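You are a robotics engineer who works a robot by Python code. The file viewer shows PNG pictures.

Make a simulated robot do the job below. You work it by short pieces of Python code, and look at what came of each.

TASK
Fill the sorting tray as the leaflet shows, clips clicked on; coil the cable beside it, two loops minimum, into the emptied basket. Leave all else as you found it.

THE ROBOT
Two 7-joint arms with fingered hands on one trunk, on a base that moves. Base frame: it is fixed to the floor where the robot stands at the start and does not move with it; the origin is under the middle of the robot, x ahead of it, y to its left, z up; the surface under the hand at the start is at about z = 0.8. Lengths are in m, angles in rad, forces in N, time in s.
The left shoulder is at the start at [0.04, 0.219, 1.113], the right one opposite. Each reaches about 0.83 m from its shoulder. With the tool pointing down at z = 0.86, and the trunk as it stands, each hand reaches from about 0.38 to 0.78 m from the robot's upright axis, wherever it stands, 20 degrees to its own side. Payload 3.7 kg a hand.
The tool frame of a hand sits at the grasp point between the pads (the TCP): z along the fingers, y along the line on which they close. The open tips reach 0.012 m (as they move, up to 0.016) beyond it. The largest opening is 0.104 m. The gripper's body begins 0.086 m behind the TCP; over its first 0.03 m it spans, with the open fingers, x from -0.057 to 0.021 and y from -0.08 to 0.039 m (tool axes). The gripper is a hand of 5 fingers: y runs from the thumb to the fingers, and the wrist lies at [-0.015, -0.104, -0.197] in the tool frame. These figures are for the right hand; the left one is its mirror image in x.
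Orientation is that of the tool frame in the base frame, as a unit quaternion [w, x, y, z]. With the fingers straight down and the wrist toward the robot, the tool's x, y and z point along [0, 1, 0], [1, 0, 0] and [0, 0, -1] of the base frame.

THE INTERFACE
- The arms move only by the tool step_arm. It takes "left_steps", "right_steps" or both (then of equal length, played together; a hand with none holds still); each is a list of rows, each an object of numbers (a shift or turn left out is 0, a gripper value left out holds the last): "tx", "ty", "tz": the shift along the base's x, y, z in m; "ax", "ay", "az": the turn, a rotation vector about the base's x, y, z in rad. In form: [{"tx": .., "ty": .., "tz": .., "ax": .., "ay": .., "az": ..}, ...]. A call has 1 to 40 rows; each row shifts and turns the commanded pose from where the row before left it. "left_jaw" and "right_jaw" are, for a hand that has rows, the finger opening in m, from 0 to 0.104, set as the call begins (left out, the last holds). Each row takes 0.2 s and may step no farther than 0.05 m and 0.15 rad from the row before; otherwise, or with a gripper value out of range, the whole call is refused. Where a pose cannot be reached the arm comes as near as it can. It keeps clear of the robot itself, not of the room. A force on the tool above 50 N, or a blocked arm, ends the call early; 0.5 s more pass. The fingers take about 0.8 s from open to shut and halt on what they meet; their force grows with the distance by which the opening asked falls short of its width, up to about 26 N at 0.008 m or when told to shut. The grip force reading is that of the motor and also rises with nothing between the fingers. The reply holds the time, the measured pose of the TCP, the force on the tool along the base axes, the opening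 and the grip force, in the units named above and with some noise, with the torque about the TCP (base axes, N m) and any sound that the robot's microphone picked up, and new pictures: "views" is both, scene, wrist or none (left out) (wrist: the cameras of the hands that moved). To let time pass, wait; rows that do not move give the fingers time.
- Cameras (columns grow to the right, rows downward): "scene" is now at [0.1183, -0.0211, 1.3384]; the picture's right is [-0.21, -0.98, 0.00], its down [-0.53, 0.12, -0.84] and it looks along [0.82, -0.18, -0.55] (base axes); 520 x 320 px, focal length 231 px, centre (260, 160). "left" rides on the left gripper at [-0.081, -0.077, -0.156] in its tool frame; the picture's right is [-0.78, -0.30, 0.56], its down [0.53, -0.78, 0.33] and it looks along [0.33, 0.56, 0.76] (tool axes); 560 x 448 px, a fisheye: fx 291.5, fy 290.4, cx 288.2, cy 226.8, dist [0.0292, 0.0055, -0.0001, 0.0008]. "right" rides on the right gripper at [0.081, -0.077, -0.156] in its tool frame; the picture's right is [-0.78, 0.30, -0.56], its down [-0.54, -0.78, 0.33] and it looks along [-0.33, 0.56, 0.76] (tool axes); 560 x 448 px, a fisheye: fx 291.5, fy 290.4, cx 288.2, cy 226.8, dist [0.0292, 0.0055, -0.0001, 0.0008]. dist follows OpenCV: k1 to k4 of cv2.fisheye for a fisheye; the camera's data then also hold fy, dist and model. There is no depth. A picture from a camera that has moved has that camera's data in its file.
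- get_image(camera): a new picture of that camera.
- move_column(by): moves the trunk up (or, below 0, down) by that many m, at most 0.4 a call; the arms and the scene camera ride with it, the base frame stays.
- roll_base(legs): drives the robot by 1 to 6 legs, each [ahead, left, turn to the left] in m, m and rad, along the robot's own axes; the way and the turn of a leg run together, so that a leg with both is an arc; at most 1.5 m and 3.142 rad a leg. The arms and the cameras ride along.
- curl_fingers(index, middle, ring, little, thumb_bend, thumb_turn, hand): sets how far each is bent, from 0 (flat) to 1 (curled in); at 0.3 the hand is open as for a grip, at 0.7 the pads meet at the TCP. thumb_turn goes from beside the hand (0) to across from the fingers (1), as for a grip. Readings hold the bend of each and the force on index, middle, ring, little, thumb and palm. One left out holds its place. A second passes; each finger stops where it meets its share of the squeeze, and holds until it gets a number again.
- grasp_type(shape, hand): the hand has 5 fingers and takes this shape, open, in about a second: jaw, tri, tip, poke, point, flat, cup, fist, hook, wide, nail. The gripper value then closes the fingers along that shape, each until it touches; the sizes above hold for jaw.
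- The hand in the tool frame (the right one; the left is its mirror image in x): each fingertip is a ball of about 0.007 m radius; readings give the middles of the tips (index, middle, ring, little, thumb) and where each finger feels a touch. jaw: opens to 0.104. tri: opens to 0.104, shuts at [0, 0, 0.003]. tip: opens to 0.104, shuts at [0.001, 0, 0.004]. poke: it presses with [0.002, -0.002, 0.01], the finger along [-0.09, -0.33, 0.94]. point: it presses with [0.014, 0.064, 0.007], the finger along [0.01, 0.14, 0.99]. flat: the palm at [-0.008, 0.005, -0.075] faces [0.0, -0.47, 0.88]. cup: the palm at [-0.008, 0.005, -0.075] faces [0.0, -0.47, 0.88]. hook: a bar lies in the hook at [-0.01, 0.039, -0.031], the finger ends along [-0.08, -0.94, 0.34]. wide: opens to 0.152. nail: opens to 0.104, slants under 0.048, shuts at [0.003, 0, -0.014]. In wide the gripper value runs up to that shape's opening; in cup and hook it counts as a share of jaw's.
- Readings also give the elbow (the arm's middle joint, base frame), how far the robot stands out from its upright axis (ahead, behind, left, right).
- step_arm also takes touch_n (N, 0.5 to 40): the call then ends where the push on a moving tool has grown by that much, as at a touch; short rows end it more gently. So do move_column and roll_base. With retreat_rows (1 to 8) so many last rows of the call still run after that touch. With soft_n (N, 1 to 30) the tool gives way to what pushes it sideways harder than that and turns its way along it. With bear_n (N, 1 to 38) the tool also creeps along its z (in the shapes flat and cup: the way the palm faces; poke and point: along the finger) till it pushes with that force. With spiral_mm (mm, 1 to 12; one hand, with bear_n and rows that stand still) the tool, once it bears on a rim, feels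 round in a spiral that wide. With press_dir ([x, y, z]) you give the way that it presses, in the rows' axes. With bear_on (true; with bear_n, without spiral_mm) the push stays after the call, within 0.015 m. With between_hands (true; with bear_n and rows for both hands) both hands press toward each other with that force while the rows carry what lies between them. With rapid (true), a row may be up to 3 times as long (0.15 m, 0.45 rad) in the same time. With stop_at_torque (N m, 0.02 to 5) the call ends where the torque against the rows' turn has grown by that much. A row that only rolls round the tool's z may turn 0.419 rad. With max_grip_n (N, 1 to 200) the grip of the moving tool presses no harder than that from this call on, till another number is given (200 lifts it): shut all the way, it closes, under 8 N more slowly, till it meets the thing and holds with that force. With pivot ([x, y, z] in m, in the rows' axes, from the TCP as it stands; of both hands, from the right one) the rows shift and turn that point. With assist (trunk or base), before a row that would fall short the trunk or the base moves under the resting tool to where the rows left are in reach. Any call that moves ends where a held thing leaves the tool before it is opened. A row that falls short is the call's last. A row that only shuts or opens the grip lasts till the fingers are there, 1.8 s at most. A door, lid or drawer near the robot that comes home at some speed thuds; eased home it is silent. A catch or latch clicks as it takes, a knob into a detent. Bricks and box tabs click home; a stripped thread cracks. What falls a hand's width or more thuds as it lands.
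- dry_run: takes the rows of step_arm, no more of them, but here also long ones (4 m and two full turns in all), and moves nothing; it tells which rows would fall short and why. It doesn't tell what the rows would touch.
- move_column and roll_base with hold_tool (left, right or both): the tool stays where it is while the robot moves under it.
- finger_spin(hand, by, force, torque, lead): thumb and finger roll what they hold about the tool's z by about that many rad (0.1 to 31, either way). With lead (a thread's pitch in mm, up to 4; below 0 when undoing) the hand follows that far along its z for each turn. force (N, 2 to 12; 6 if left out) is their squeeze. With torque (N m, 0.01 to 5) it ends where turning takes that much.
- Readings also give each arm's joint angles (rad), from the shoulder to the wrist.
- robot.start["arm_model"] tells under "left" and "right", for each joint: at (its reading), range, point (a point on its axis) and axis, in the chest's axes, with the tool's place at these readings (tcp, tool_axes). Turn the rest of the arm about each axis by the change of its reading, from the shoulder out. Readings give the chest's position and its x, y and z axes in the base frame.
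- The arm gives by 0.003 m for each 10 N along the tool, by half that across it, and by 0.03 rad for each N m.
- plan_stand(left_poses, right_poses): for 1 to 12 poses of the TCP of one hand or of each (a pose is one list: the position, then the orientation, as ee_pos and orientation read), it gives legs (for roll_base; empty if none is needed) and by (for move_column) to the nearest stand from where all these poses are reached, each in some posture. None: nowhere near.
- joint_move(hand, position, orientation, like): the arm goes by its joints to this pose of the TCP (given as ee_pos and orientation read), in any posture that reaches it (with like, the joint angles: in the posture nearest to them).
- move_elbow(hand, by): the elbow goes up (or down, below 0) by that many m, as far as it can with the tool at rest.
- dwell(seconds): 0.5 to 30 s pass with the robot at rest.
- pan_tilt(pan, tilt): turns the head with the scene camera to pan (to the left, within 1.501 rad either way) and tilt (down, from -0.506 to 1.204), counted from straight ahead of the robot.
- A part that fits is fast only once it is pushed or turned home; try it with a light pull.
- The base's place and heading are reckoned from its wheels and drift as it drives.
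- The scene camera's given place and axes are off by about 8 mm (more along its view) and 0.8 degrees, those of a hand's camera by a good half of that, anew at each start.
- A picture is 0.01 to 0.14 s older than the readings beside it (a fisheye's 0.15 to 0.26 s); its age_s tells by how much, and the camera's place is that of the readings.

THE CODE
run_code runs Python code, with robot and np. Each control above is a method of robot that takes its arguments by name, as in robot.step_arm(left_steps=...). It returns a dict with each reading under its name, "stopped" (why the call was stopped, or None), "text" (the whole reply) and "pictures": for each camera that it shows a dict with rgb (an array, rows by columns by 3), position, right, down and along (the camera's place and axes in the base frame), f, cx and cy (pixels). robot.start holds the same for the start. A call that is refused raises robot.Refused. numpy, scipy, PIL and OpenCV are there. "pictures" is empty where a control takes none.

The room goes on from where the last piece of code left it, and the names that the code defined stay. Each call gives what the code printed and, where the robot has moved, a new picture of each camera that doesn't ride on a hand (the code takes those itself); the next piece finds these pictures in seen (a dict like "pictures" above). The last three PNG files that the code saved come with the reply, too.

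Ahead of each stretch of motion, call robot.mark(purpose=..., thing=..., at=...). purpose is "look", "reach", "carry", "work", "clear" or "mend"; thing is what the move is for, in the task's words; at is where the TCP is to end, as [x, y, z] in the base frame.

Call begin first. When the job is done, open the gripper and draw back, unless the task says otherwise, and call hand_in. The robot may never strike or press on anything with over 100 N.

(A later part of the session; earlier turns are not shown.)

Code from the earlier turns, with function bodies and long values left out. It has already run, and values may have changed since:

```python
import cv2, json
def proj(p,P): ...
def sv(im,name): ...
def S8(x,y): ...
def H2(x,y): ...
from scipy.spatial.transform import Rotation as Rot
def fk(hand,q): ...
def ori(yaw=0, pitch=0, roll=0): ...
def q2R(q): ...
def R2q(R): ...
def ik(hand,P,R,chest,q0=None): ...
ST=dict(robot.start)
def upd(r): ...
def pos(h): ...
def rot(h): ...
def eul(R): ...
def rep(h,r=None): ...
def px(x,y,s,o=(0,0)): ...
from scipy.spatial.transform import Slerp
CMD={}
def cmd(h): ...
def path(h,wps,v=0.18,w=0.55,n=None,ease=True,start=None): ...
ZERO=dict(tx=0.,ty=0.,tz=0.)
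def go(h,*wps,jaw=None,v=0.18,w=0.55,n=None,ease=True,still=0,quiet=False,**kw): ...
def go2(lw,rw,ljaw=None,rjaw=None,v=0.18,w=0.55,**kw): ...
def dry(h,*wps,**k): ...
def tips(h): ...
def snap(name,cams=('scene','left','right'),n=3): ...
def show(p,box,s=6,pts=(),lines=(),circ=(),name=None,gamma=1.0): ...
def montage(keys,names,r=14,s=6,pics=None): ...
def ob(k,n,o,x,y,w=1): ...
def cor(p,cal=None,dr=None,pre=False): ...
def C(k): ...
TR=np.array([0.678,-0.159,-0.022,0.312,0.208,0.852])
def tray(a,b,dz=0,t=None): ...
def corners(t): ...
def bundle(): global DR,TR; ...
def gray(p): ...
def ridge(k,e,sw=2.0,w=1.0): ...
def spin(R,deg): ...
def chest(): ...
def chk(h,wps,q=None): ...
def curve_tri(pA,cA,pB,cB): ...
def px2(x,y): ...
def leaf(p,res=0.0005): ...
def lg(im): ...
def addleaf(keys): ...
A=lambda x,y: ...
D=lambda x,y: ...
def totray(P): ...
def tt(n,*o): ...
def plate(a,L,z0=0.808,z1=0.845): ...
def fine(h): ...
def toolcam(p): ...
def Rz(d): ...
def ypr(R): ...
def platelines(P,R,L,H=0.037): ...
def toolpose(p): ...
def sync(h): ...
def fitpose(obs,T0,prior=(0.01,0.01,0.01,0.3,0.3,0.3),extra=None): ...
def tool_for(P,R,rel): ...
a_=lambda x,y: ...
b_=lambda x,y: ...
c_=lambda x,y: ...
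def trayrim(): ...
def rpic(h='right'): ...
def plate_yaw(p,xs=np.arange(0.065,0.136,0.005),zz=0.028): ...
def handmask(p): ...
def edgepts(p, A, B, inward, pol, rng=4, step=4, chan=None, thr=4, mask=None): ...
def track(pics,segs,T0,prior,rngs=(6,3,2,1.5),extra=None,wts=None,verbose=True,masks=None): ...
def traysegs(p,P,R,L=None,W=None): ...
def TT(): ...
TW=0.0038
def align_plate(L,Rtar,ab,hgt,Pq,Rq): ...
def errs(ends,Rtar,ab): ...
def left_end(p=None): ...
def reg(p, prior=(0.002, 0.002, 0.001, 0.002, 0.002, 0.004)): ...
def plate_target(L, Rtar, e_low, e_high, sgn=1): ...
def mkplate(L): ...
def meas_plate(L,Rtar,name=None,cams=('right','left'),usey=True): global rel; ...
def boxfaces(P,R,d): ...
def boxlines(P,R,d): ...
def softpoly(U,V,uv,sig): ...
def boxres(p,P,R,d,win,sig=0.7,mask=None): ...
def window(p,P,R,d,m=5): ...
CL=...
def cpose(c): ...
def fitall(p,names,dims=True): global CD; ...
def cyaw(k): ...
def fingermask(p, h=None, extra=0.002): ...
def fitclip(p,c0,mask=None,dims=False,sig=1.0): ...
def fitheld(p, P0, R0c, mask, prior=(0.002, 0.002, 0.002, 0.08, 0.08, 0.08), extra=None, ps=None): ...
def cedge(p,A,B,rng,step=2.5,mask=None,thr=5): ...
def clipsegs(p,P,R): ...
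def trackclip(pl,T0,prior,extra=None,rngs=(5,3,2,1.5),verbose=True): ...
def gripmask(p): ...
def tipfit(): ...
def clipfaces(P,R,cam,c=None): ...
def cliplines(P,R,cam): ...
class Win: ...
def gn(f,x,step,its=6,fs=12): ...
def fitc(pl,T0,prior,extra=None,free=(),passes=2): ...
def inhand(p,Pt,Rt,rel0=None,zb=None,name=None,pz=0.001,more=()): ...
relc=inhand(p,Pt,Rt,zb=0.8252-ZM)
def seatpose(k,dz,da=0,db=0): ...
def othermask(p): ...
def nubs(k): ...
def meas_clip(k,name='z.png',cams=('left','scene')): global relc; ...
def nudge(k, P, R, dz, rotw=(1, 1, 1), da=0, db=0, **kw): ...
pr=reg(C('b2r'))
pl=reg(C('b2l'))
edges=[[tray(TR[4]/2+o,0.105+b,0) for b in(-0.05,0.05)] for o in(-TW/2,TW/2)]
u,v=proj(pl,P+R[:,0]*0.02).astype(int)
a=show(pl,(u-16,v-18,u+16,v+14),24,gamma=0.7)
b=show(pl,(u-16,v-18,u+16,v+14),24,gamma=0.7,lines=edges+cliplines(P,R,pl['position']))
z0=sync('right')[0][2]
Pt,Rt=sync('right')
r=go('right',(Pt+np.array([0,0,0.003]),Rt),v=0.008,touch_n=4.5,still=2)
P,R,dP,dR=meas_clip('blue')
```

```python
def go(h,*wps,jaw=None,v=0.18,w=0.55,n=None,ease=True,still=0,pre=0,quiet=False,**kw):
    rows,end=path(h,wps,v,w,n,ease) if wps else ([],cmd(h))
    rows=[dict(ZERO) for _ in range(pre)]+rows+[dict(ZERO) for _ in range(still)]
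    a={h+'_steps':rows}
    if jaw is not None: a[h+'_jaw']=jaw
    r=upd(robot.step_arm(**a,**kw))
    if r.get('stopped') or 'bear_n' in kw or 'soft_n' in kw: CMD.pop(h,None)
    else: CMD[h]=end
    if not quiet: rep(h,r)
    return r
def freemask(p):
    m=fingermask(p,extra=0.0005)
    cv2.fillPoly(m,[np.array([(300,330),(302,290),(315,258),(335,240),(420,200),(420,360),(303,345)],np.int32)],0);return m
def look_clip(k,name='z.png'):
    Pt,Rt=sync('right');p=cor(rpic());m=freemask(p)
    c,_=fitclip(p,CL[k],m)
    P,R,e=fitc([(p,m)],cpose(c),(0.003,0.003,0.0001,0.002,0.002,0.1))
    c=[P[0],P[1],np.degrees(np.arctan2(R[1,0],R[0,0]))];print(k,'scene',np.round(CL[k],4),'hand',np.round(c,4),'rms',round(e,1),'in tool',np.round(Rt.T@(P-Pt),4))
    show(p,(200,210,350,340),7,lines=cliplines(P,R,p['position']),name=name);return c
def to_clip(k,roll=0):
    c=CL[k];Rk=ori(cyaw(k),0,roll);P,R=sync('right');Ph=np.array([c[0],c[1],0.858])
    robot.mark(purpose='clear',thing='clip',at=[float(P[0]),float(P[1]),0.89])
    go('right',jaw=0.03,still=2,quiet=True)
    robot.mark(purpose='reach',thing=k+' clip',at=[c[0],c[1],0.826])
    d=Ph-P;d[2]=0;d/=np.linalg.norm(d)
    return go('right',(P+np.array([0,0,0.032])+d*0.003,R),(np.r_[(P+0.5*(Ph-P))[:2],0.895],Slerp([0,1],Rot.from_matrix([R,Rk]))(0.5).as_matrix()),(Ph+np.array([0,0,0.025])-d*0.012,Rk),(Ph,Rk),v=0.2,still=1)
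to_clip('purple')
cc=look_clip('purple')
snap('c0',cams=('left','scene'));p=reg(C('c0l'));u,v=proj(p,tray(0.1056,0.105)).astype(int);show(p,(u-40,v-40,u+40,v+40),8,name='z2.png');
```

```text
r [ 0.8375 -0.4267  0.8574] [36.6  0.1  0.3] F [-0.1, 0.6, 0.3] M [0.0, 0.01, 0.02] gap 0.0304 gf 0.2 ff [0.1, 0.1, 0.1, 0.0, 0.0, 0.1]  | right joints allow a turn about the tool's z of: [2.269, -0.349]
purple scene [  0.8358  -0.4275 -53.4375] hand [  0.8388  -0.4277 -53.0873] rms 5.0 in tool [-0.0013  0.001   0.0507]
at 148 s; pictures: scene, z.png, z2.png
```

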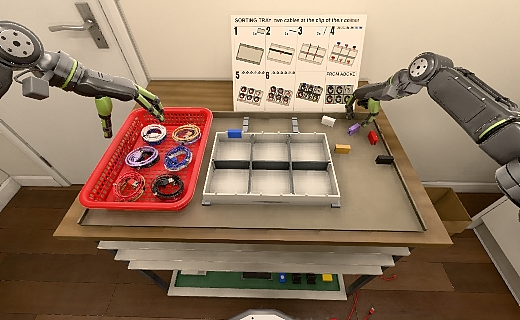

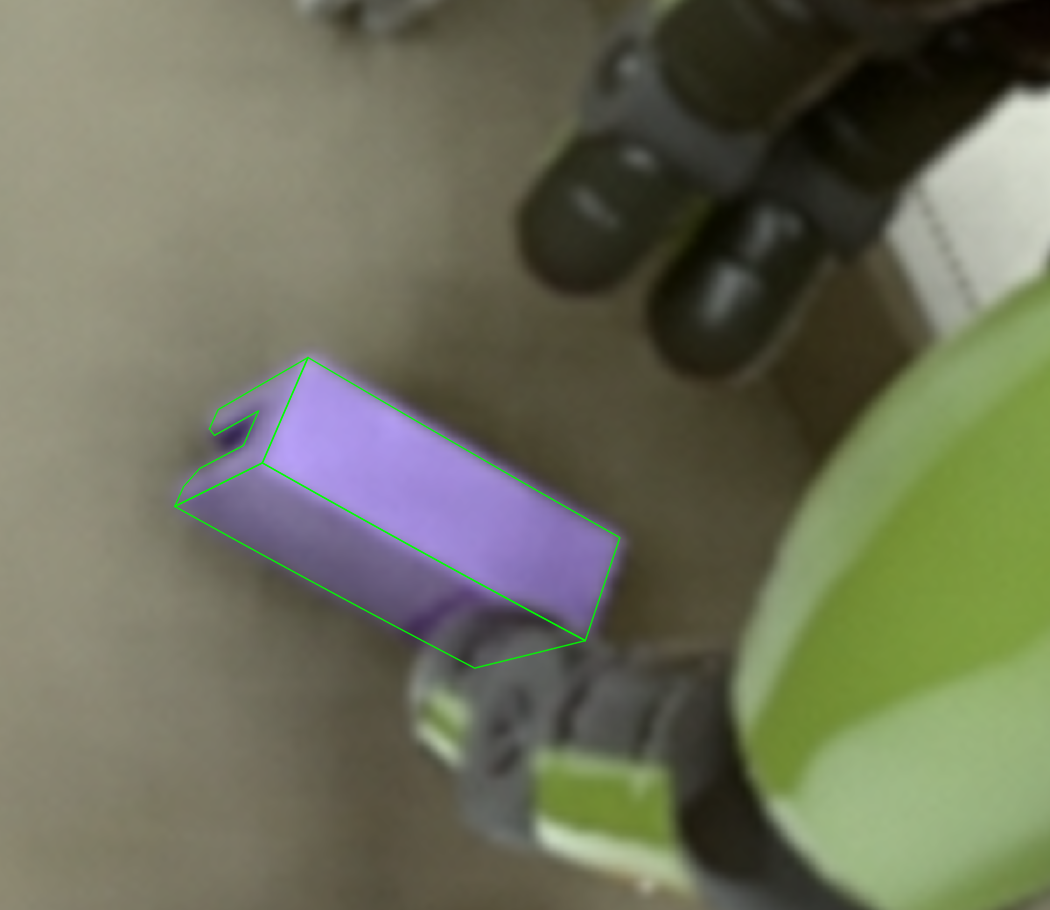

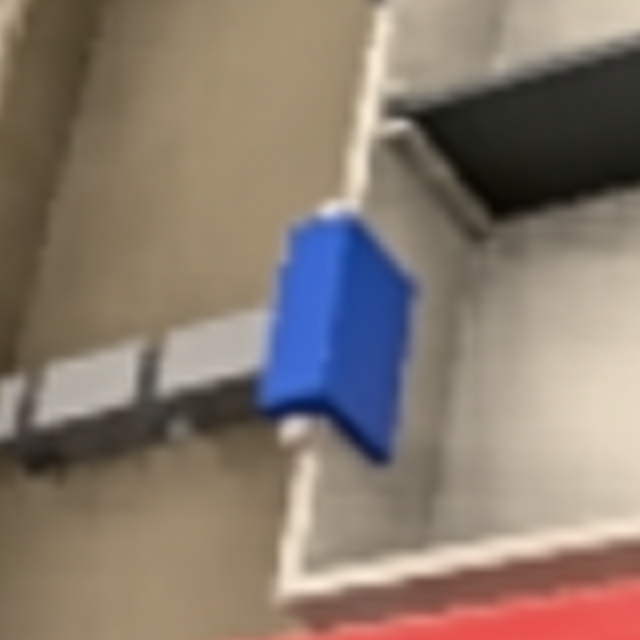

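```python
def pick_clip(k,c,roll=0):
    global relc
    CL[k]=c;Rk=ori(cyaw(k),0,roll);Pt,Rt=sync('right')
    Pg=np.array([c[0],c[1],0.828])+Rk@np.array([0.001,0.0008,0])
    go('right',(Pg,Rk),v=0.08,quiet=True)
    go('right',jaw=0.0,max_grip_n=14,still=3)
    raw=rpic();Pt,Rt=toolpose(raw);p=cor(raw);sync('right')
    a,mid=tipfit();P0,Rc=cpose(c)
    if Rc[:,0]@Rt[:,0]<0: Rc=Rc@np.diag([-1,-1,1.])
    cm=Pt+Rt@mid
    P,R,e=fitc([(p,gripmask(p))],(P0,Rc),(0.003,0.003,0.0007,0.05,0.015,0.1),extra=lambda P,R:[(cm-P)@R[:,1]/0.001])
    relc=(Rt.T@(P-Pt),Rt.T@R);print('rel',np.round(relc[0],4),np.round(Rot.from_matrix(np.diag([1,-1,-1.])@relc[1]).as_rotvec(degrees=True),1),'tips yaw',round(-np.degrees(a),1),'mid',np.round(mid,4),'rms',round(e,1))
    show(p,(225,220,335,315),8,lines=cliplines(P,R,p['position']),name='z0.png')
def carry_clip(k,dz=0.009):
    Ps,Rs=tool_for(*seatpose(k,dz),relc);P,R=sync('right');d=Ps-P;d[2]=0;d/=np.linalg.norm(d)
    robot.mark(purpose='carry',thing=k+' clip',at=[float(a) for a in Ps])
    go('right',(P+np.array([0,0,0.045])+d*0.003,R),(np.r_[(P+0.4*(Ps-P))[:2],0.902],Slerp([0,1],Rot.from_matrix([R,Rs]))(0.45).as_matrix()),(Ps+np.array([0,0,0.018])-d*0.015,Rs),(Ps,Rs),v=0.18,still=1)
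pick_clip('purple',cc)
if 0.006<ST['right_finger_gap']<0.014:
    carry_clip('purple')
    P,R,dP,dR=meas_clip('purple')
```

```text
r [ 0.8401 -0.4271  0.8282] [36.6  0.2  0.2] F [0.9, 0.6, 0.6] M [-0.03, 0.02, -0.02] gap 0.0064 gf 13.8 ff [5.8, 8.2, 0.0, 0.1, 13.8, 0.0]  | right joints allow a turn about the tool's z of: [2.094, -0.349]
rel [ 0.0009 -0.0014  0.0195] [ 3.6  0.  -4.7] tips yaw -4.5 mid [ 0.0001 -0.0015  0.0035] rms 5.8
r [ 0.7897 -0.1636  0.8779] [ 3.3  4.  -0.7] F [0.1, 0.0, 0.1] M [-0.01, 0.02, 0.01] gap 0.0065 gf 14.1 ff [5.8, 8.0, 0.0, 0.1, 13.8, 0.0]  | right joints allow a turn about the tool's z of: [1.571, -1.745]
rel [ 0.0006 -0.0023  0.0184] [ 3.3  0.7 -9.2] tips yaw -7.7 mid [-0.0003 -0.0017  0.0037] rms 11.9
reg [[0.0007, -0.001, 0.0002], [-0.0023, -0.0002, -0.0013], [-0.0, 0.0001, -0.0001]] 
clip bottom from seat (a,b,z) mm [-2.1  0.7  8.4] rot(a,b,z) [-1.  -0.7 -4.2]
at 153 s; pictures: scene, z0.png, z.png
```

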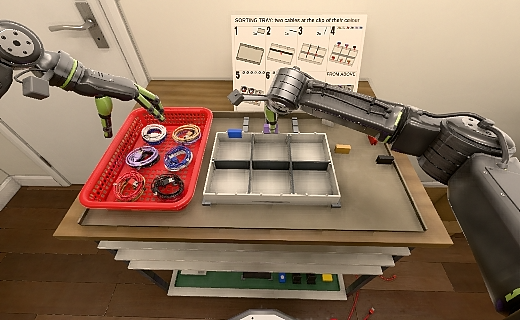

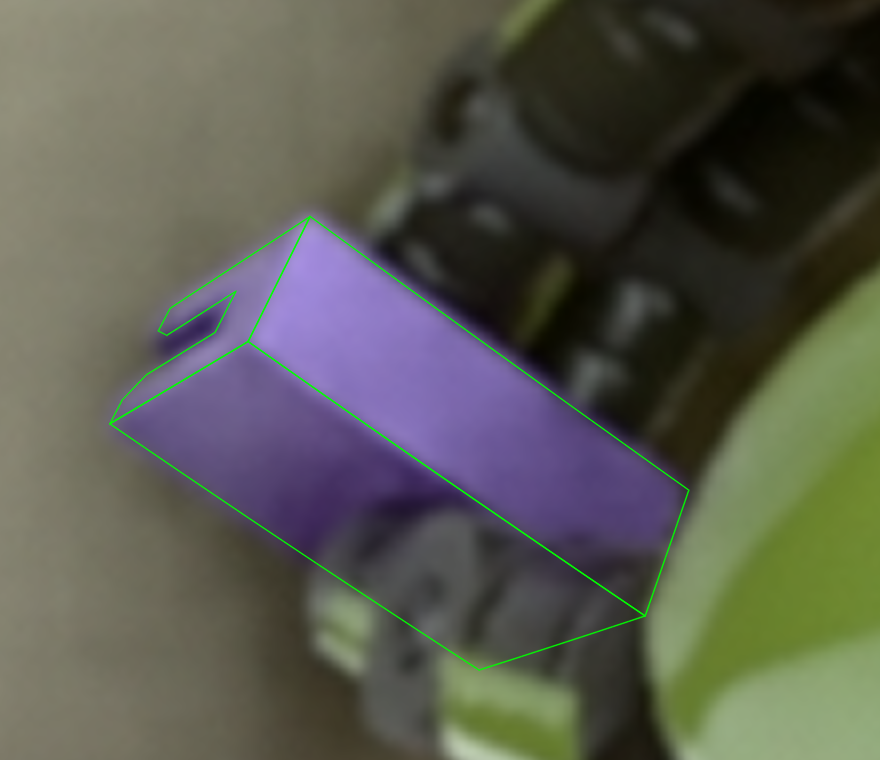

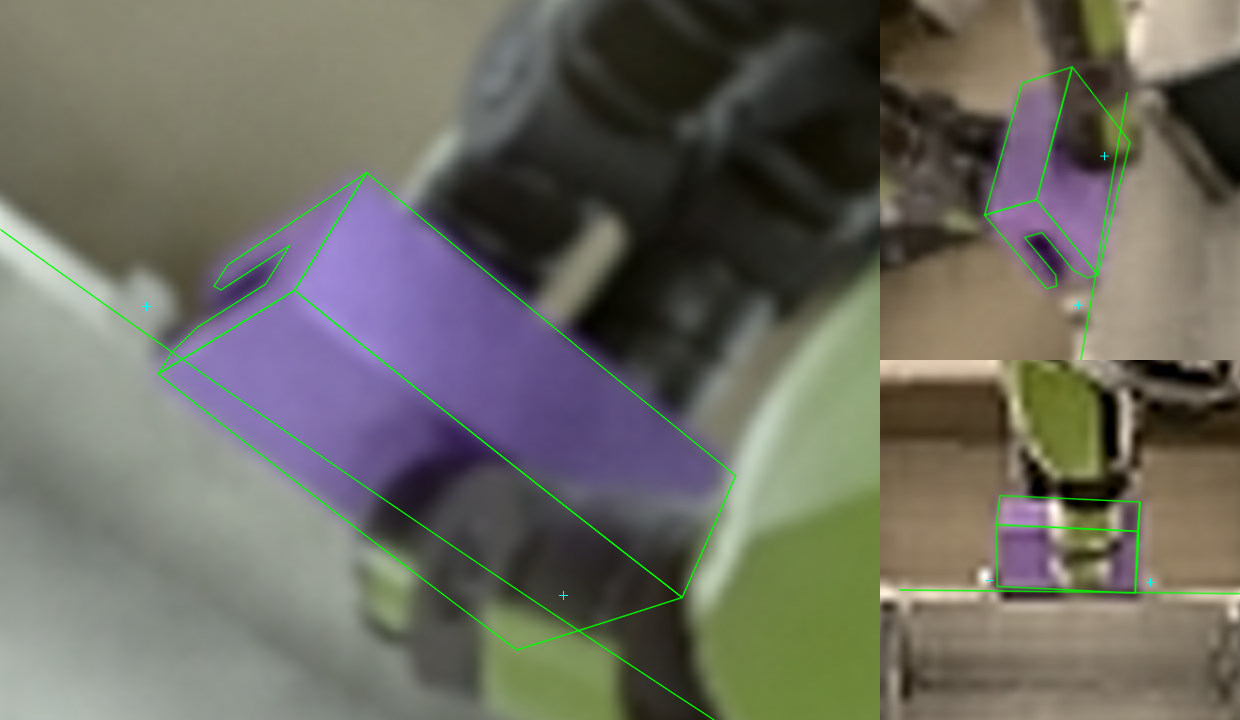

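```python
nudge('purple',P,R,0.004,rotw=(0.5,0.5,0.9))
P,R,dP,dR=meas_clip('purple')
```

```text
r [ 0.7914 -0.1633  0.8731] [7.2 3.3 0.2] F [0.7, 0.1, -1.1] M [0.0, -0.01, 0.01] gap 0.0065 gf 13.6 ff [5.3, 8.5, 0.0, 0.0, 13.9, 0.1]  | right joints allow a turn about the tool's z of: [1.571, -1.571]
rel [ 0.0007 -0.0026  0.0184] [ 3.7  0.5 -9.1] tips yaw -7.7 mid [-0.0003 -0.0017  0.0037] rms 11.8
reg [[0.0001, -0.0009, 0.0003], [-0.0031, 0.0024, 0.0002], [0.0001, 0.0002, -0.0002]] 
clip bottom from seat (a,b,z) mm [-0.7  0.4  4. ] rot(a,b,z) [-0.3  0.4 -0.5]
at 154 s; pictures: scene, z.png
```

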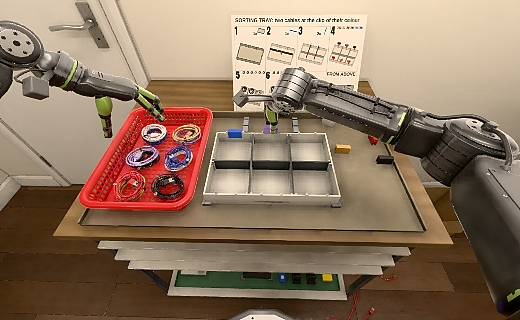

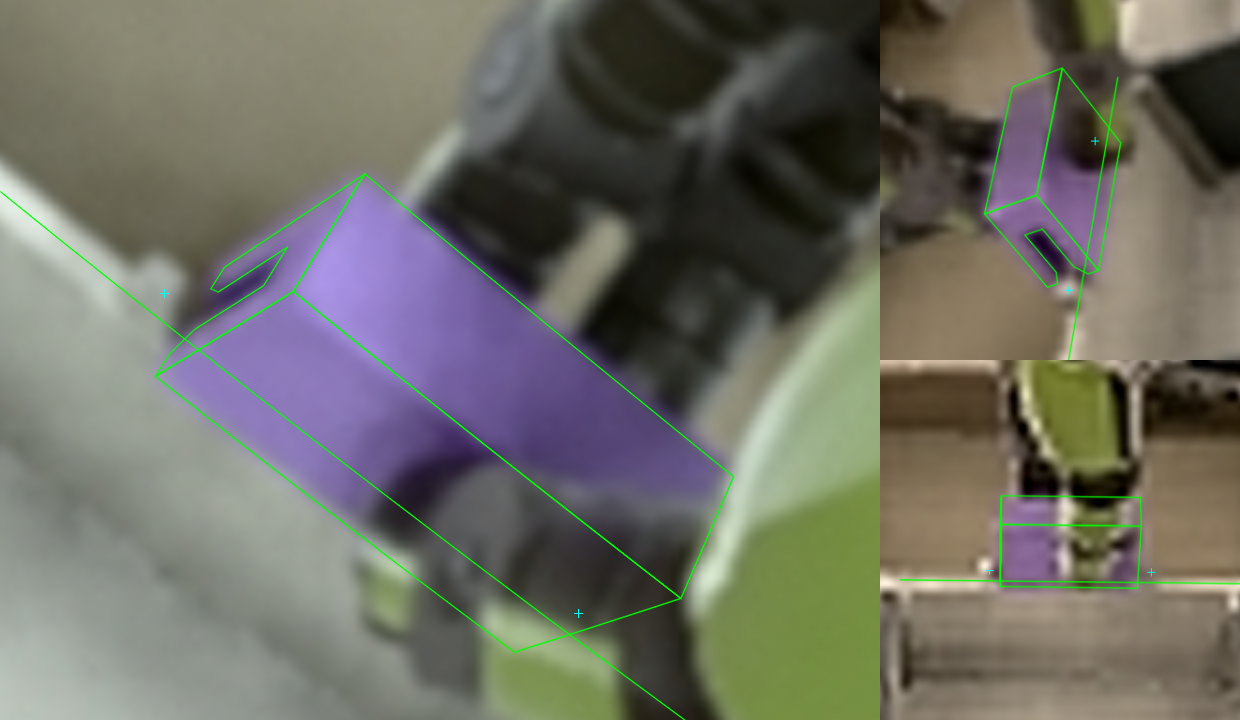

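```python
Pt,Rt=sync('right');z0=Pt[2]
robot.mark(purpose='work',thing='purple clip',at=[float(Pt[0]),float(Pt[1]),float(z0-0.020)])
r=go('right',(Pt+np.array([0.001,-0.0003,-0.003]),Rt),(Pt+np.array([0.001,-0.0003,-0.025]),Rt),v=0.02,touch_n=12,still=1)
print(r.get('heard'),z0-pos('right')[2])
P,R,dP,dR=meas_clip('purple')
```

```text
r [ 0.7934 -0.1645  0.8704] [7.3 3.9 0.2] F [0.3, -0.2, 2.6] M [0.0, 0.03, -0.03] gap 0.0069 gf 13.9 ff [5.6, 9.8, 0.1, 0.1, 14.6, 0.1]  STOP:stopped in row 5 (right hand): the force on the tool changed by as much as was asked; the commanded pose now lies on the row's line, as far along as the tool got | right joints allow a turn about the tool's z of: [1.571, -1.571] | stopped in row 5 (right hand): the force on the tool changed by as much as was asked; the commanded pose now lies on the row's line, as far along as the tool got
None 0.0026837255120840675
rel [-0.0006 -0.0027  0.0175] [ 3.2  3.  -7.9] tips yaw -6.2 mid [-0.0011 -0.0017  0.0037] rms 11.4
reg [[-0.0005, 0.0001, -0.0003], [-0.0039, 0.0021, 0.0008], [0.0001, 0.0001, -0.0001]] 
clip bottom from seat (a,b,z) mm [ 1.3 -0.2  1.7] rot(a,b,z) [-2.4 -1.   1. ]
at 156 s; pictures: scene, z.png
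```

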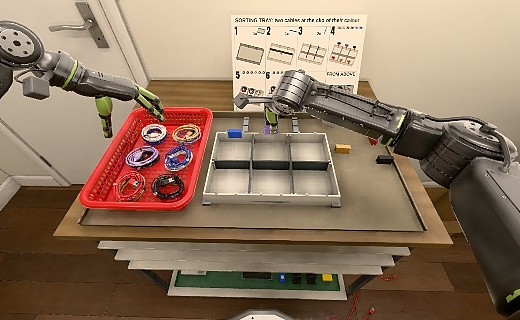

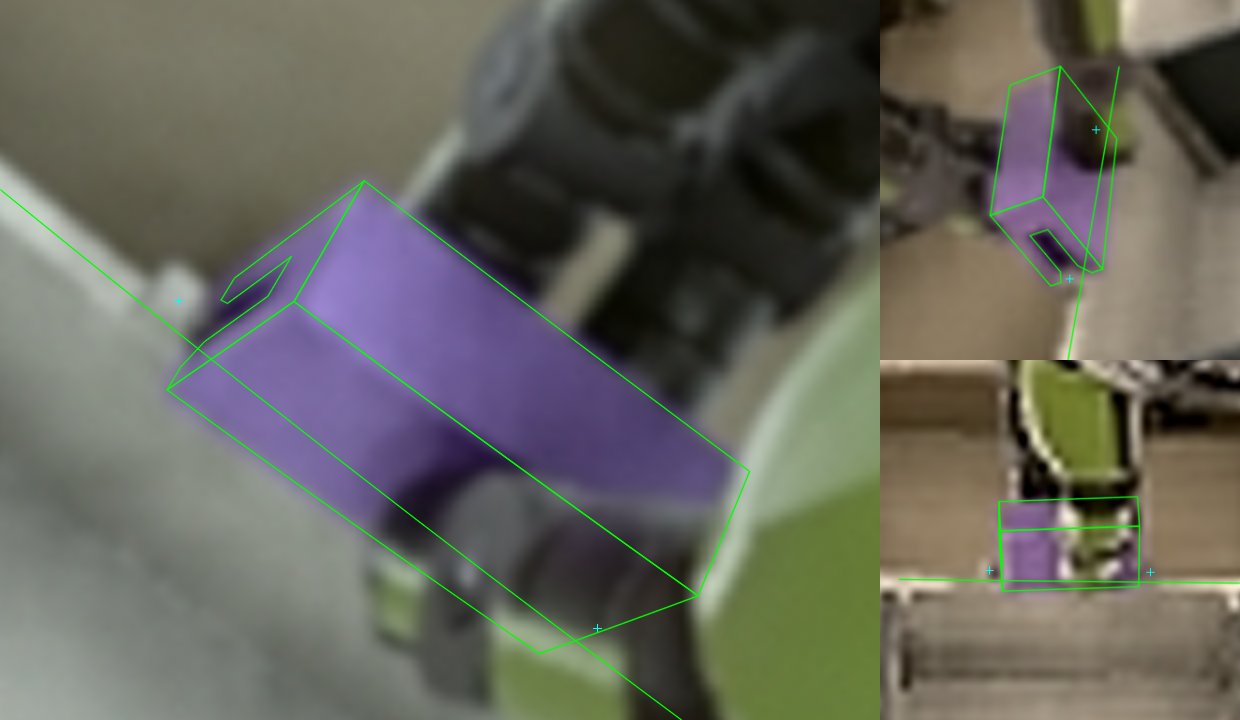

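```python
def press_clip(k,sp=2.5):
    z0=sync('right')[0][2];t0=ST['clock']
    r=go('right',still=2,jaw=0.0,max_grip_n=22,bear_n=16,spiral_mm=sp)
    print('heard',r.get('heard'),'down',round(z0-pos('right')[2],4),'t',round(ST['clock']-t0,1));return r
r=press_clip('purple')
def view_seat(k,name='z.png'):
    pr=reg(cor(rpic()));pl=reg(cor(rpic('left')));ps=reg(cor(rpic('scene')));P,R=seatpose(k,-0.015)
    ims=[show(pr,(220,225,330,315),8,lines=cliplines(P,R,pr['position'])[1:])]
    for q in(pl,ps):
        u,v=proj(q,P+R[:,2]*0.012).astype(int);n=24 if q['cam']=='left' else 18
        ims.append(cv2.resize(show(q,(u-n,v-n,u+n,v+n),360//(2*n)+1,lines=cliplines(P,R,q['position'])[4:]),(360,360)))
    sv(np.hstack([show(pr,(220,225,330,315),8,lines=cliplines(P,R,pr['position'])[4:]),np.vstack(ims[1:])]),name)
view_seat('purple')
```

```text
r [ 0.7925 -0.1648  0.8522] [6.3 1.2 0.9] F [-3.6, -0.9, 3.0] M [0.0, 0.01, -0.04] gap 0.0057 gf 22.2 ff [8.4, 12.4, 0.0, 0.0, 24.4, 0.1]  STOP:stopped in row 2 (right hand): it sank and bears again, or is held from two sides; the commanded pose is now the measured one | right joints allow a turn about the tool's z of: [1.396, -1.571] | the right tool went since the first touch: [0.0005, -0.002, -0.0168] | heard: snap | stopped in row 2 (right hand): it sank and bears again, or is held from two sides; the commanded pose is now the measured one
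heard snap down 0.017 t 16.3
at 172 s; pictures: scene, z.png
```

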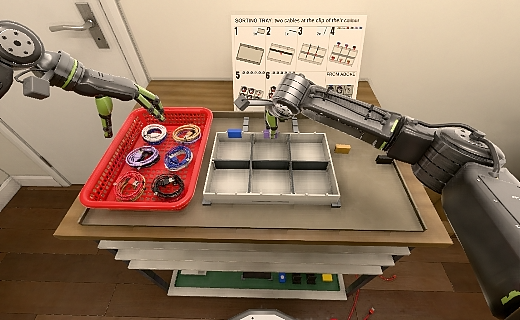

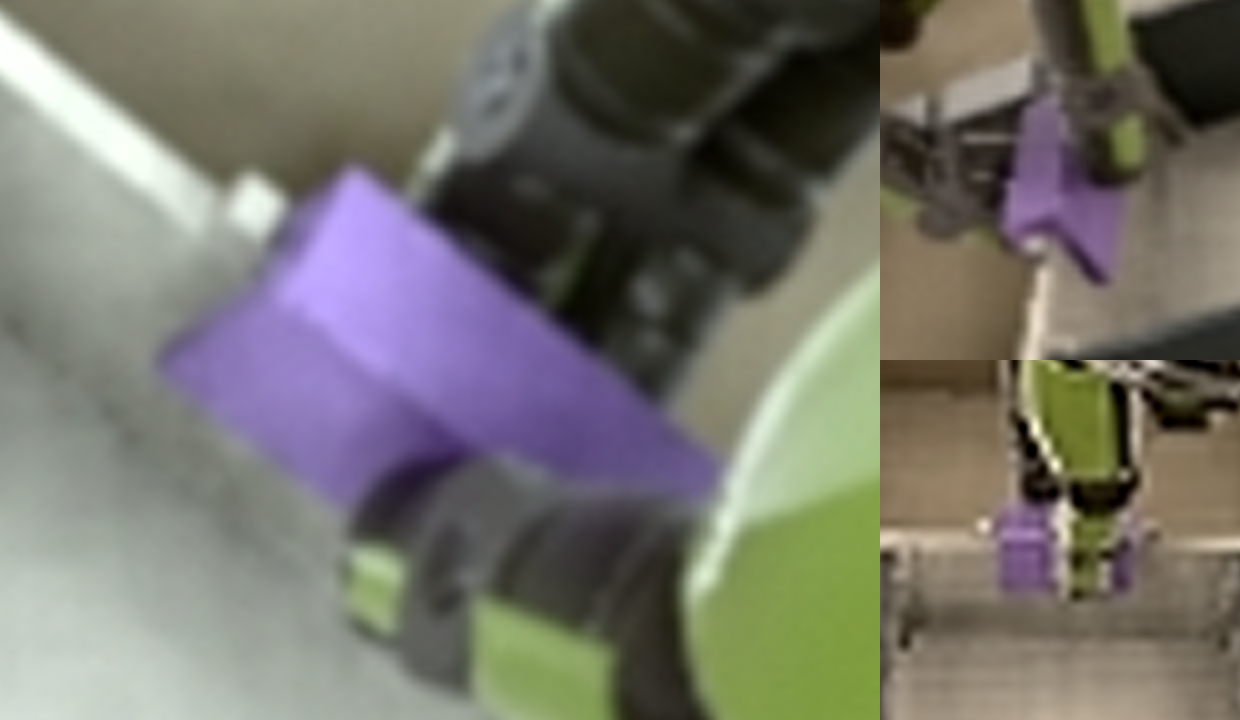

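```python
def pull_clip():
    Pt,Rt=sync('right')
    r=go('right',(Pt+np.array([0,0,0.003]),Rt),v=0.008,touch_n=4.5,still=2)
    d=sync('right')[0]-Pt;print('pull',np.round(d,4),r.get('heard'),r.get('right_mean force'));return r,d
r,d=pull_clip()
Fz=(r.get('right_mean force') or r['right_force'])[2]
if (Fz<-1.2 or r.get('stopped')) and not r.get('heard'):
    to_clip('black');cc=look_clip('black')
```

```text
r [ 0.7924 -0.1645  0.8526] [6.4 1.  0.8] F [-3.8, 0.5, -2.0] M [-0.03, 0.02, -0.04] gap 0.0061 gf 21.9 ff [8.4, 10.8, 0.1, 0.0, 21.8, 0.1]  | right joints allow a turn about the tool's z of: [1.396, -1.571]
pull [0.0016 0.0007 0.0002] None [-2.59, -0.81, -1.17]
at 173 s; pictures: scene
```

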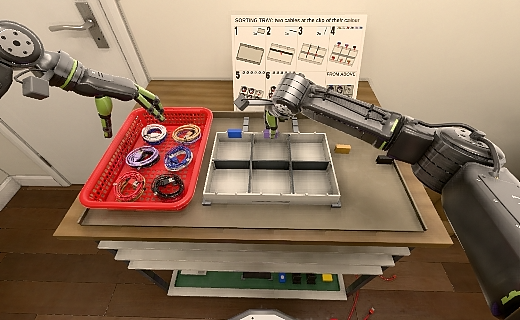

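```python
to_clip('black');cc=look_clip('black')
p=reg(cor(rpic('left')));u,v=proj(p,tray(0.1056,0.05)).astype(int);show(p,(u-60,v-60,u+60,v+60),7,name='z2.png');
```

```text
r [ 0.7085 -0.4807  0.858 ] [-3.7  0.1  0.4] F [-0.5, -0.3, -0.4] M [0.01, -0.01, 0.0] gap 0.0321 gf 0.1 ff [0.0, 0.0, 0.0, 0.0, 0.0, 0.1]  | right joints allow a turn about the tool's z of: [2.793, -2.443]
black scene [ 0.7089 -0.4805 85.9982] hand [ 0.7075 -0.4796 85.5459] rms 4.4 in tool [ 0.0008 -0.001   0.0502]
at 178 s; pictures: scene, z.png, z2.png
```

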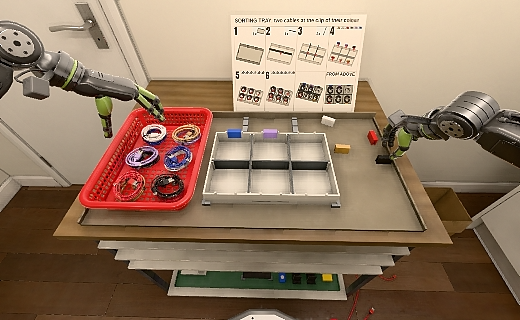

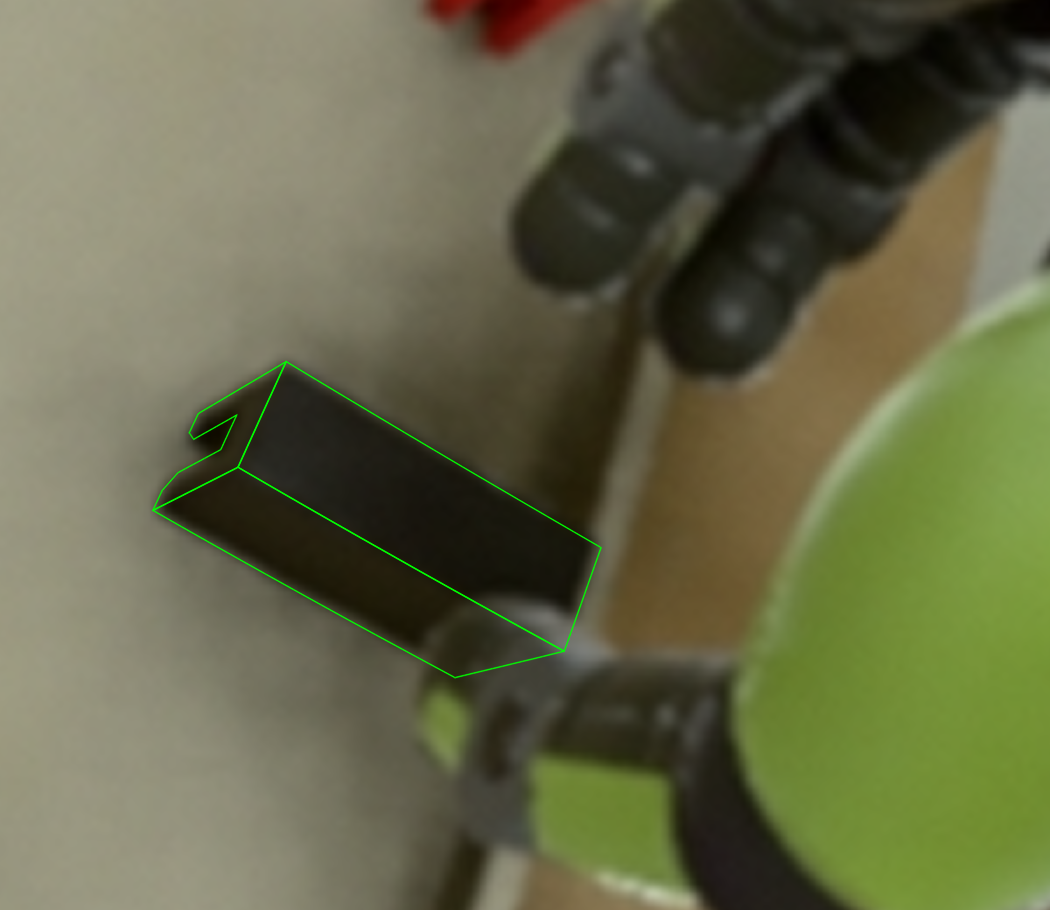

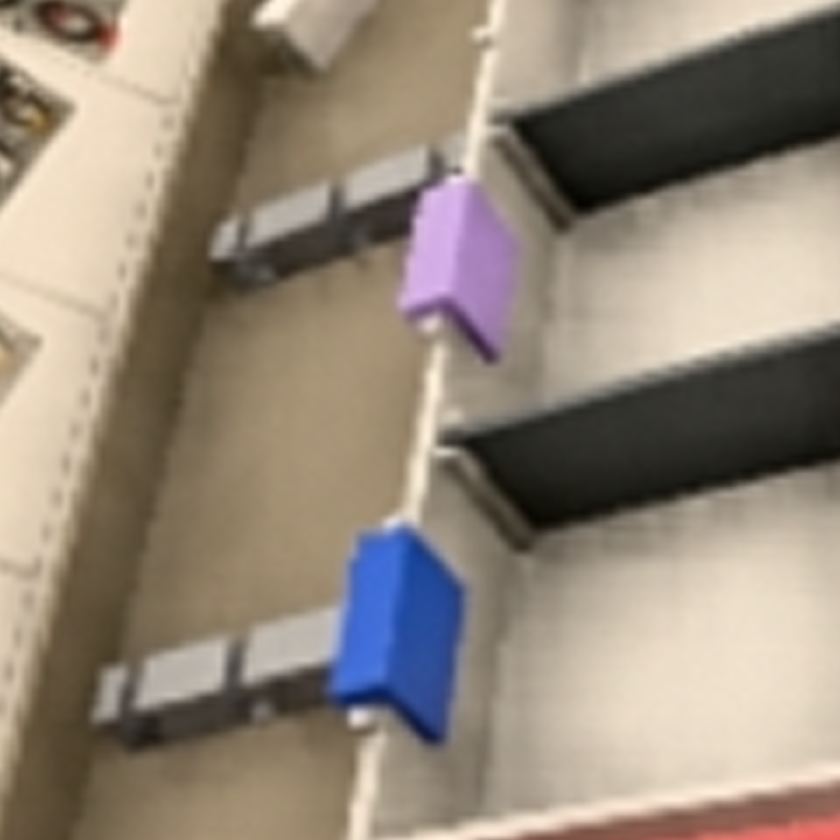

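```python
pick_clip('black',cc)
if 0.005<ST['right_finger_gap']<0.014:
    carry_clip('black',0.008)
    P,R,dP,dR=meas_clip('black')
```

```text
r [ 0.7093 -0.4782  0.8288] [-4.5  0.1 -0.1] F [0.4, 0.2, 0.4] M [0.04, 0.04, 0.0] gap 0.0093 gf 14.0 ff [5.9, 6.1, 0.1, 0.0, 12.0, 0.0]  | right joints allow a turn about the tool's z of: [2.793, -2.443]
rel [-0.0022 -0.0016  0.0197] [ 1.6  0.8 -2.4] tips yaw 1.0 mid [ 0.0002 -0.0025  0.0038] rms 4.6
r [ 0.7927 -0.265   0.8786] [0.5 2.  0.6] F [0.4, -0.1, 0.2] M [0.0, 0.0, -0.05] gap 0.0089 gf 13.9 ff [6.0, 6.4, 0.1, 0.1, 12.4, 0.0]  | right joints allow a turn about the tool's z of: [1.745, -1.745]
rel [-0.0022 -0.0026  0.0183] [ 2.4  0.6 -3.1] tips yaw 1.0 mid [ 0.     -0.0024  0.0028] rms 14.0
reg [[-0.0001, -0.0013, 0.0022], [-0.0015, 0.0011, 0.0005], [0.0009, 0.0006, -0.0001]] 
clip bottom from seat (a,b,z) mm [1.6 1.6 9.3] rot(a,b,z) [ 0.   0.4 -1. ]
at 184 s; pictures: scene, z0.png, z.png
```

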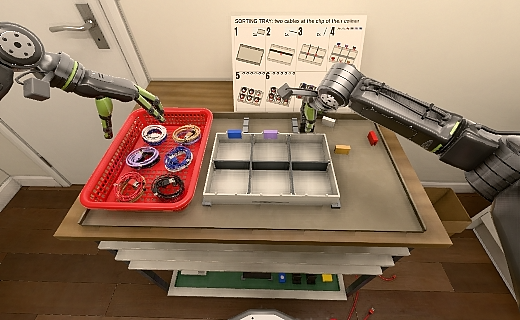

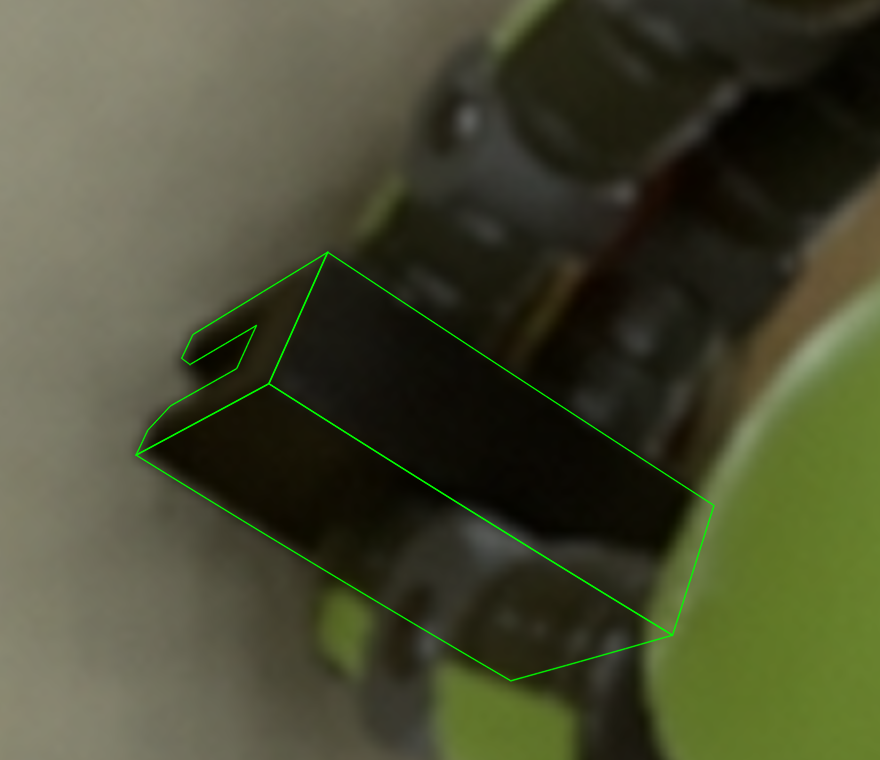

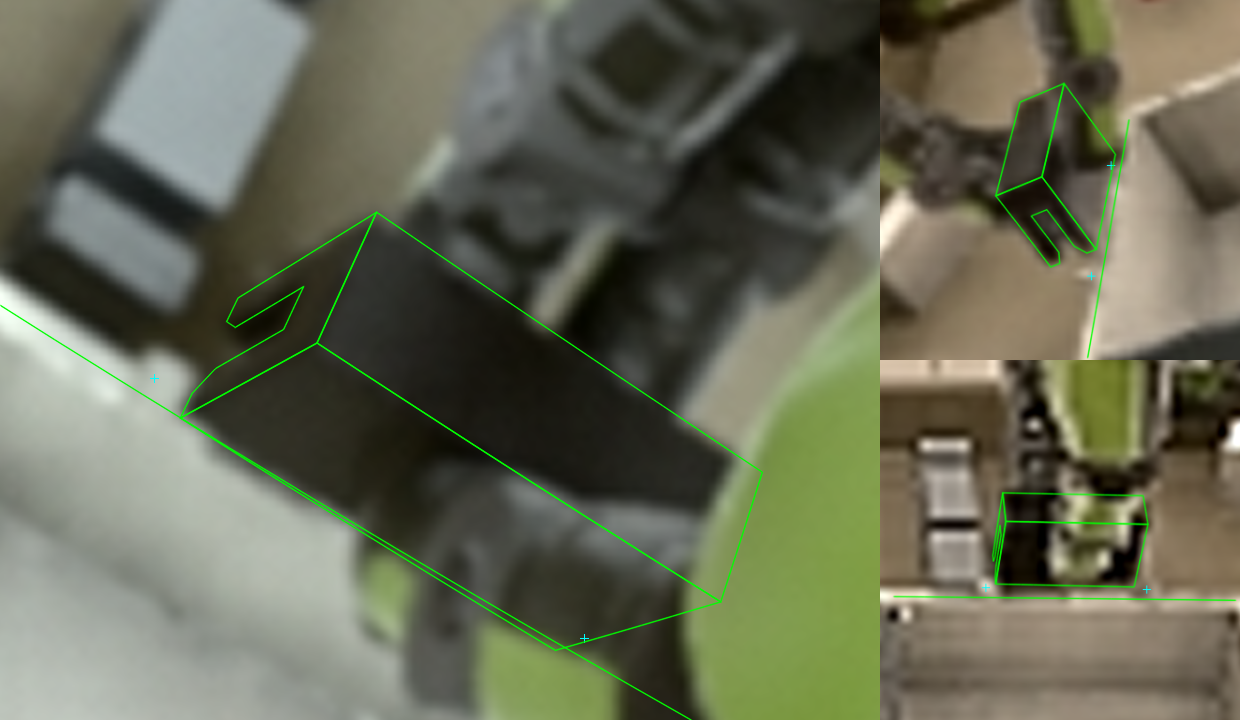

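```python
nudge('black',P,R,0.003,rotw=(0.5,0.5,0.8),da=-0.0002)
P,R,dP,dR=meas_clip('black')
```

```text
r [ 0.7864 -0.267   0.8741] [1.  1.9 0.6] F [0.4, -0.3, 0.8] M [-0.02, -0.01, 0.0] gap 0.0082 gf 13.6 ff [6.2, 6.6, 0.1, 0.1, 12.9, 0.0]  | right joints allow a turn about the tool's z of: [1.92, -1.745]
rel [-0.0031 -0.002   0.02  ] [ 5.1 -0.4 -0.9] tips yaw -0.3 mid [-0.0012 -0.0024  0.0026] rms 13.4
reg [[-0.0002, 0.0003, 0.0007], [-0.0014, 0.0013, 0.0006], [0.0009, 0.0006, -0.0001]] 
clip bottom from seat (a,b,z) mm [-1.2 -1.4  3.8] rot(a,b,z) [0.8 3.2 1.8]
at 185 s; pictures: scene, z.png
```

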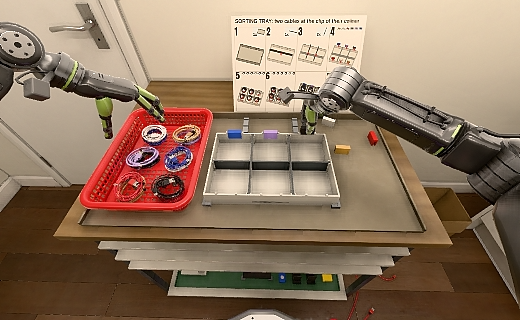

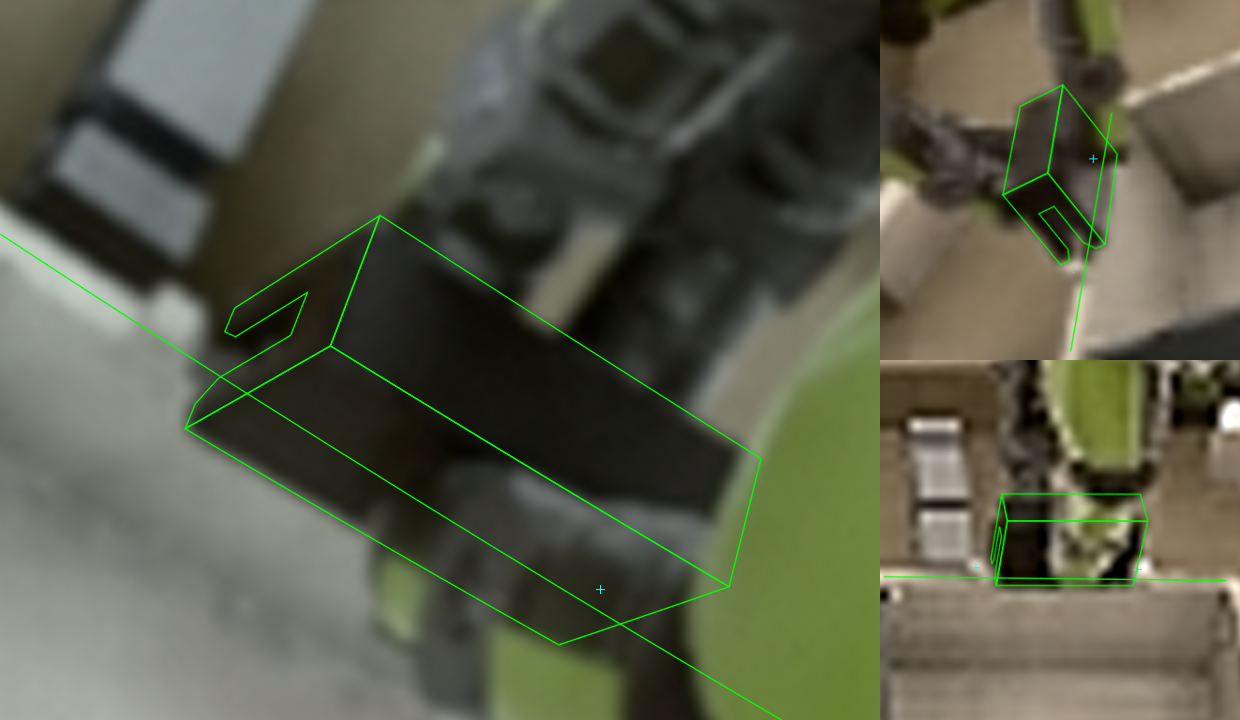

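```python
DONE=['blue','purple']
def regmask(p,held=None):
    m=handmask(p)
    for k in DONE+([held] if held else []):
        P,R=seatpose(k,-0.016);d=[0.056,0.02,0.03 if k in DONE else 0.06]
        uv=proj(p,np.vstack([F for n,F in boxfaces(P,R,d)]));cv2.fillConvexPoly(m,cv2.convexHull(uv.astype(np.int32)),0)
    return m
HELD=[None]
def reg(p,prior=(0.002,0.002,0.001,0.002,0.002,0.004)):
    Pq,Rq=track([p],traysegs,TT(),prior,rngs=(4,2.5,2),verbose=False,masks=[regmask(p,HELD[0])]);P0,R0_=TT();dR=R0_@Rq.T
    q=dict(p);q['position']=P0+dR@(p['position']-Pq)
    for k in('right','down','along'): q[k]=dR@p[k]
    q['regoff']=totray(Pq);return q
HELD[0]='black'
rel_pick=(np.array([-0.0022,-0.0020,0.0192]),np.diag([1,-1,-1.])@Rot.from_rotvec([2,0.6,-2.5],degrees=True).as_matrix())
for i in range(3):
    relc=rel_pick;P,R,dP,dR=meas_clip('black')
    Pt,Rt=sync('right');print('with the pick pose',np.round(1000*(TT()[1].T@(Pt+dP+dR@Rt@rel_pick[0]-seatpose('black',0)[0])),1),Pt)
```

```text
rel [-0.003  -0.002   0.0198] [ 5.3 -0.6 -0.8] tips yaw -0.3 mid [-0.0012 -0.0024  0.0026] rms 14.3
reg [[-0.0001, 0.0002, 0.0005], [-0.0015, 0.0011, 0.0004], [0.0008, 0.0007, -0.0004]] 
clip bottom from seat (a,b,z) mm [-1.3 -1.1  4.1] rot(a,b,z) [1.1 3.4 1.9]
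with the pick pose [-1.3 -0.3  4.7] [ 0.78713483 -0.26589443  0.87474313]
rel [-0.0031 -0.0017  0.0203] [ 4.6 -1.2 -0.2] tips yaw -0.3 mid [-0.0012 -0.0024  0.0026] rms 14.0
reg [[-0.0001, 0.0002, 0.0005], [-0.0015, 0.0011, 0.0003], [0.0008, 0.0007, -0.0004]] 
clip bottom from seat (a,b,z) mm [-0.9 -1.2  3.6] rot(a,b,z) [1.6 2.7 2.6]
with the pick pose [-1.3 -0.3  4.7] [ 0.78713483 -0.26589443  0.87474313]
rel [-0.003  -0.0022  0.0198] [ 5.7 -0.7 -1.2] tips yaw -0.3 mid [-0.0012 -0.0024  0.0026] rms 14.3
reg [[-0.0001, 0.0002, 0.0005], [-0.0015, 0.0011, 0.0003], [0.0008, 0.0007, -0.0004]] 
clip bottom from seat (a,b,z) mm [-1.4 -1.1  4.1] rot(a,b,z) [1.1 3.8 1.6]
with the pick pose [-1.3 -0.3  4.7] [ 0.78713483 -0.26589443  0.87474313]
at 185 s; pictures: z.png
```

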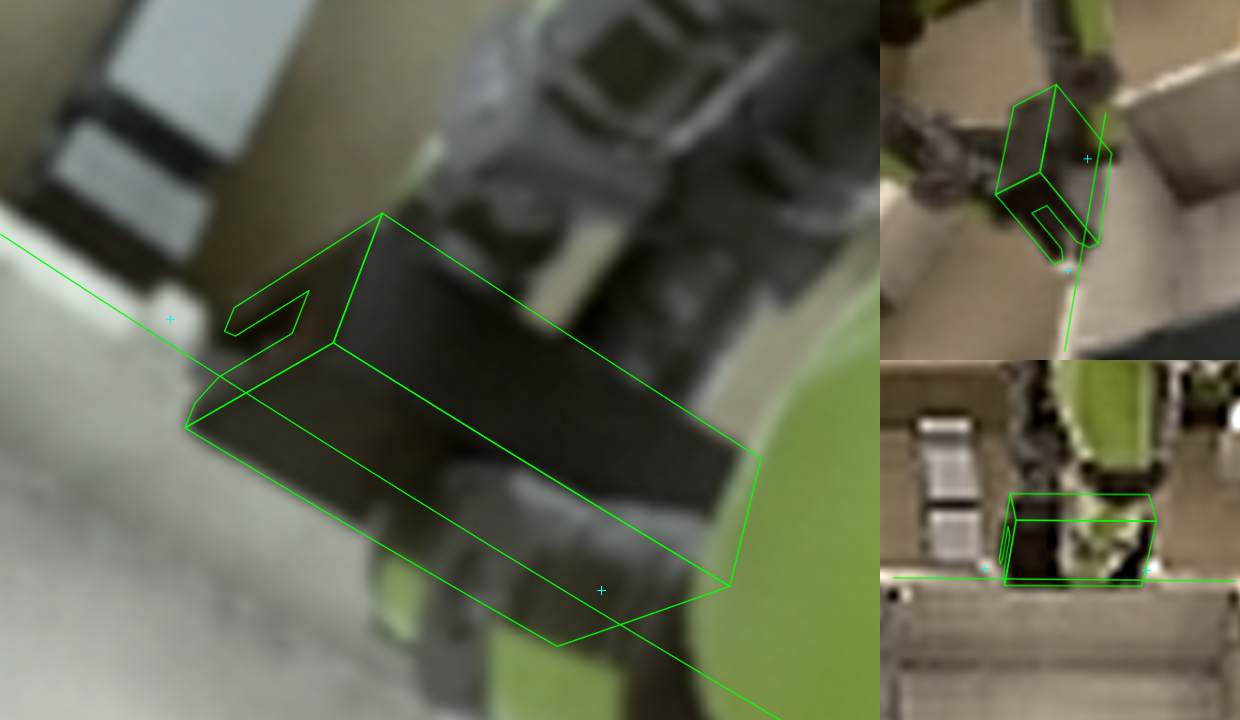

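```python
Pt,Rt=sync('right')
robot.mark(purpose='work',thing='black clip',at=[float(Pt[0]),float(Pt[1]),float(Pt[2]-0.020)])
r=go('right',(Pt+np.array([0.0009,0.0009,-0.003]),Rot.from_euler('z',-0.7,degrees=True).as_matrix()@Rt),v=0.015)
r=press_clip('black',2.2)
view_seat('black')
```

```text
r [ 0.7885 -0.2664  0.8729] [1.  2.  0.6] F [-1.4, -1.0, 2.0] M [0.0, 0.01, -0.03] gap 0.0083 gf 14.2 ff [6.3, 6.3, 0.0, 0.1, 12.4, 0.0]  | right joints allow a turn about the tool's z of: [1.92, -1.745]
r [ 0.7908 -0.2679  0.8528] [1.3 1.3 0.6] F [-2.8, -1.7, 4.7] M [-0.03, 0.05, -0.01] gap 0.0053 gf 21.6 ff [8.7, 11.9, 0.1, 0.0, 23.2, 0.0]  STOP:stopped in row 2 (right hand): it sank and bears again, or is held from two sides; the commanded pose is now the measured one | right joints allow a turn about the tool's z of: [1.745, -1.745] | the right tool went since the first touch: [0.0012, 0.0003, -0.0167] | heard: snap | stopped in row 2 (right hand): it sank and bears again, or is held from two sides; the commanded pose is now the measured one
heard snap down 0.0178 t 3.3
at 189 s; pictures: scene, z.png
```

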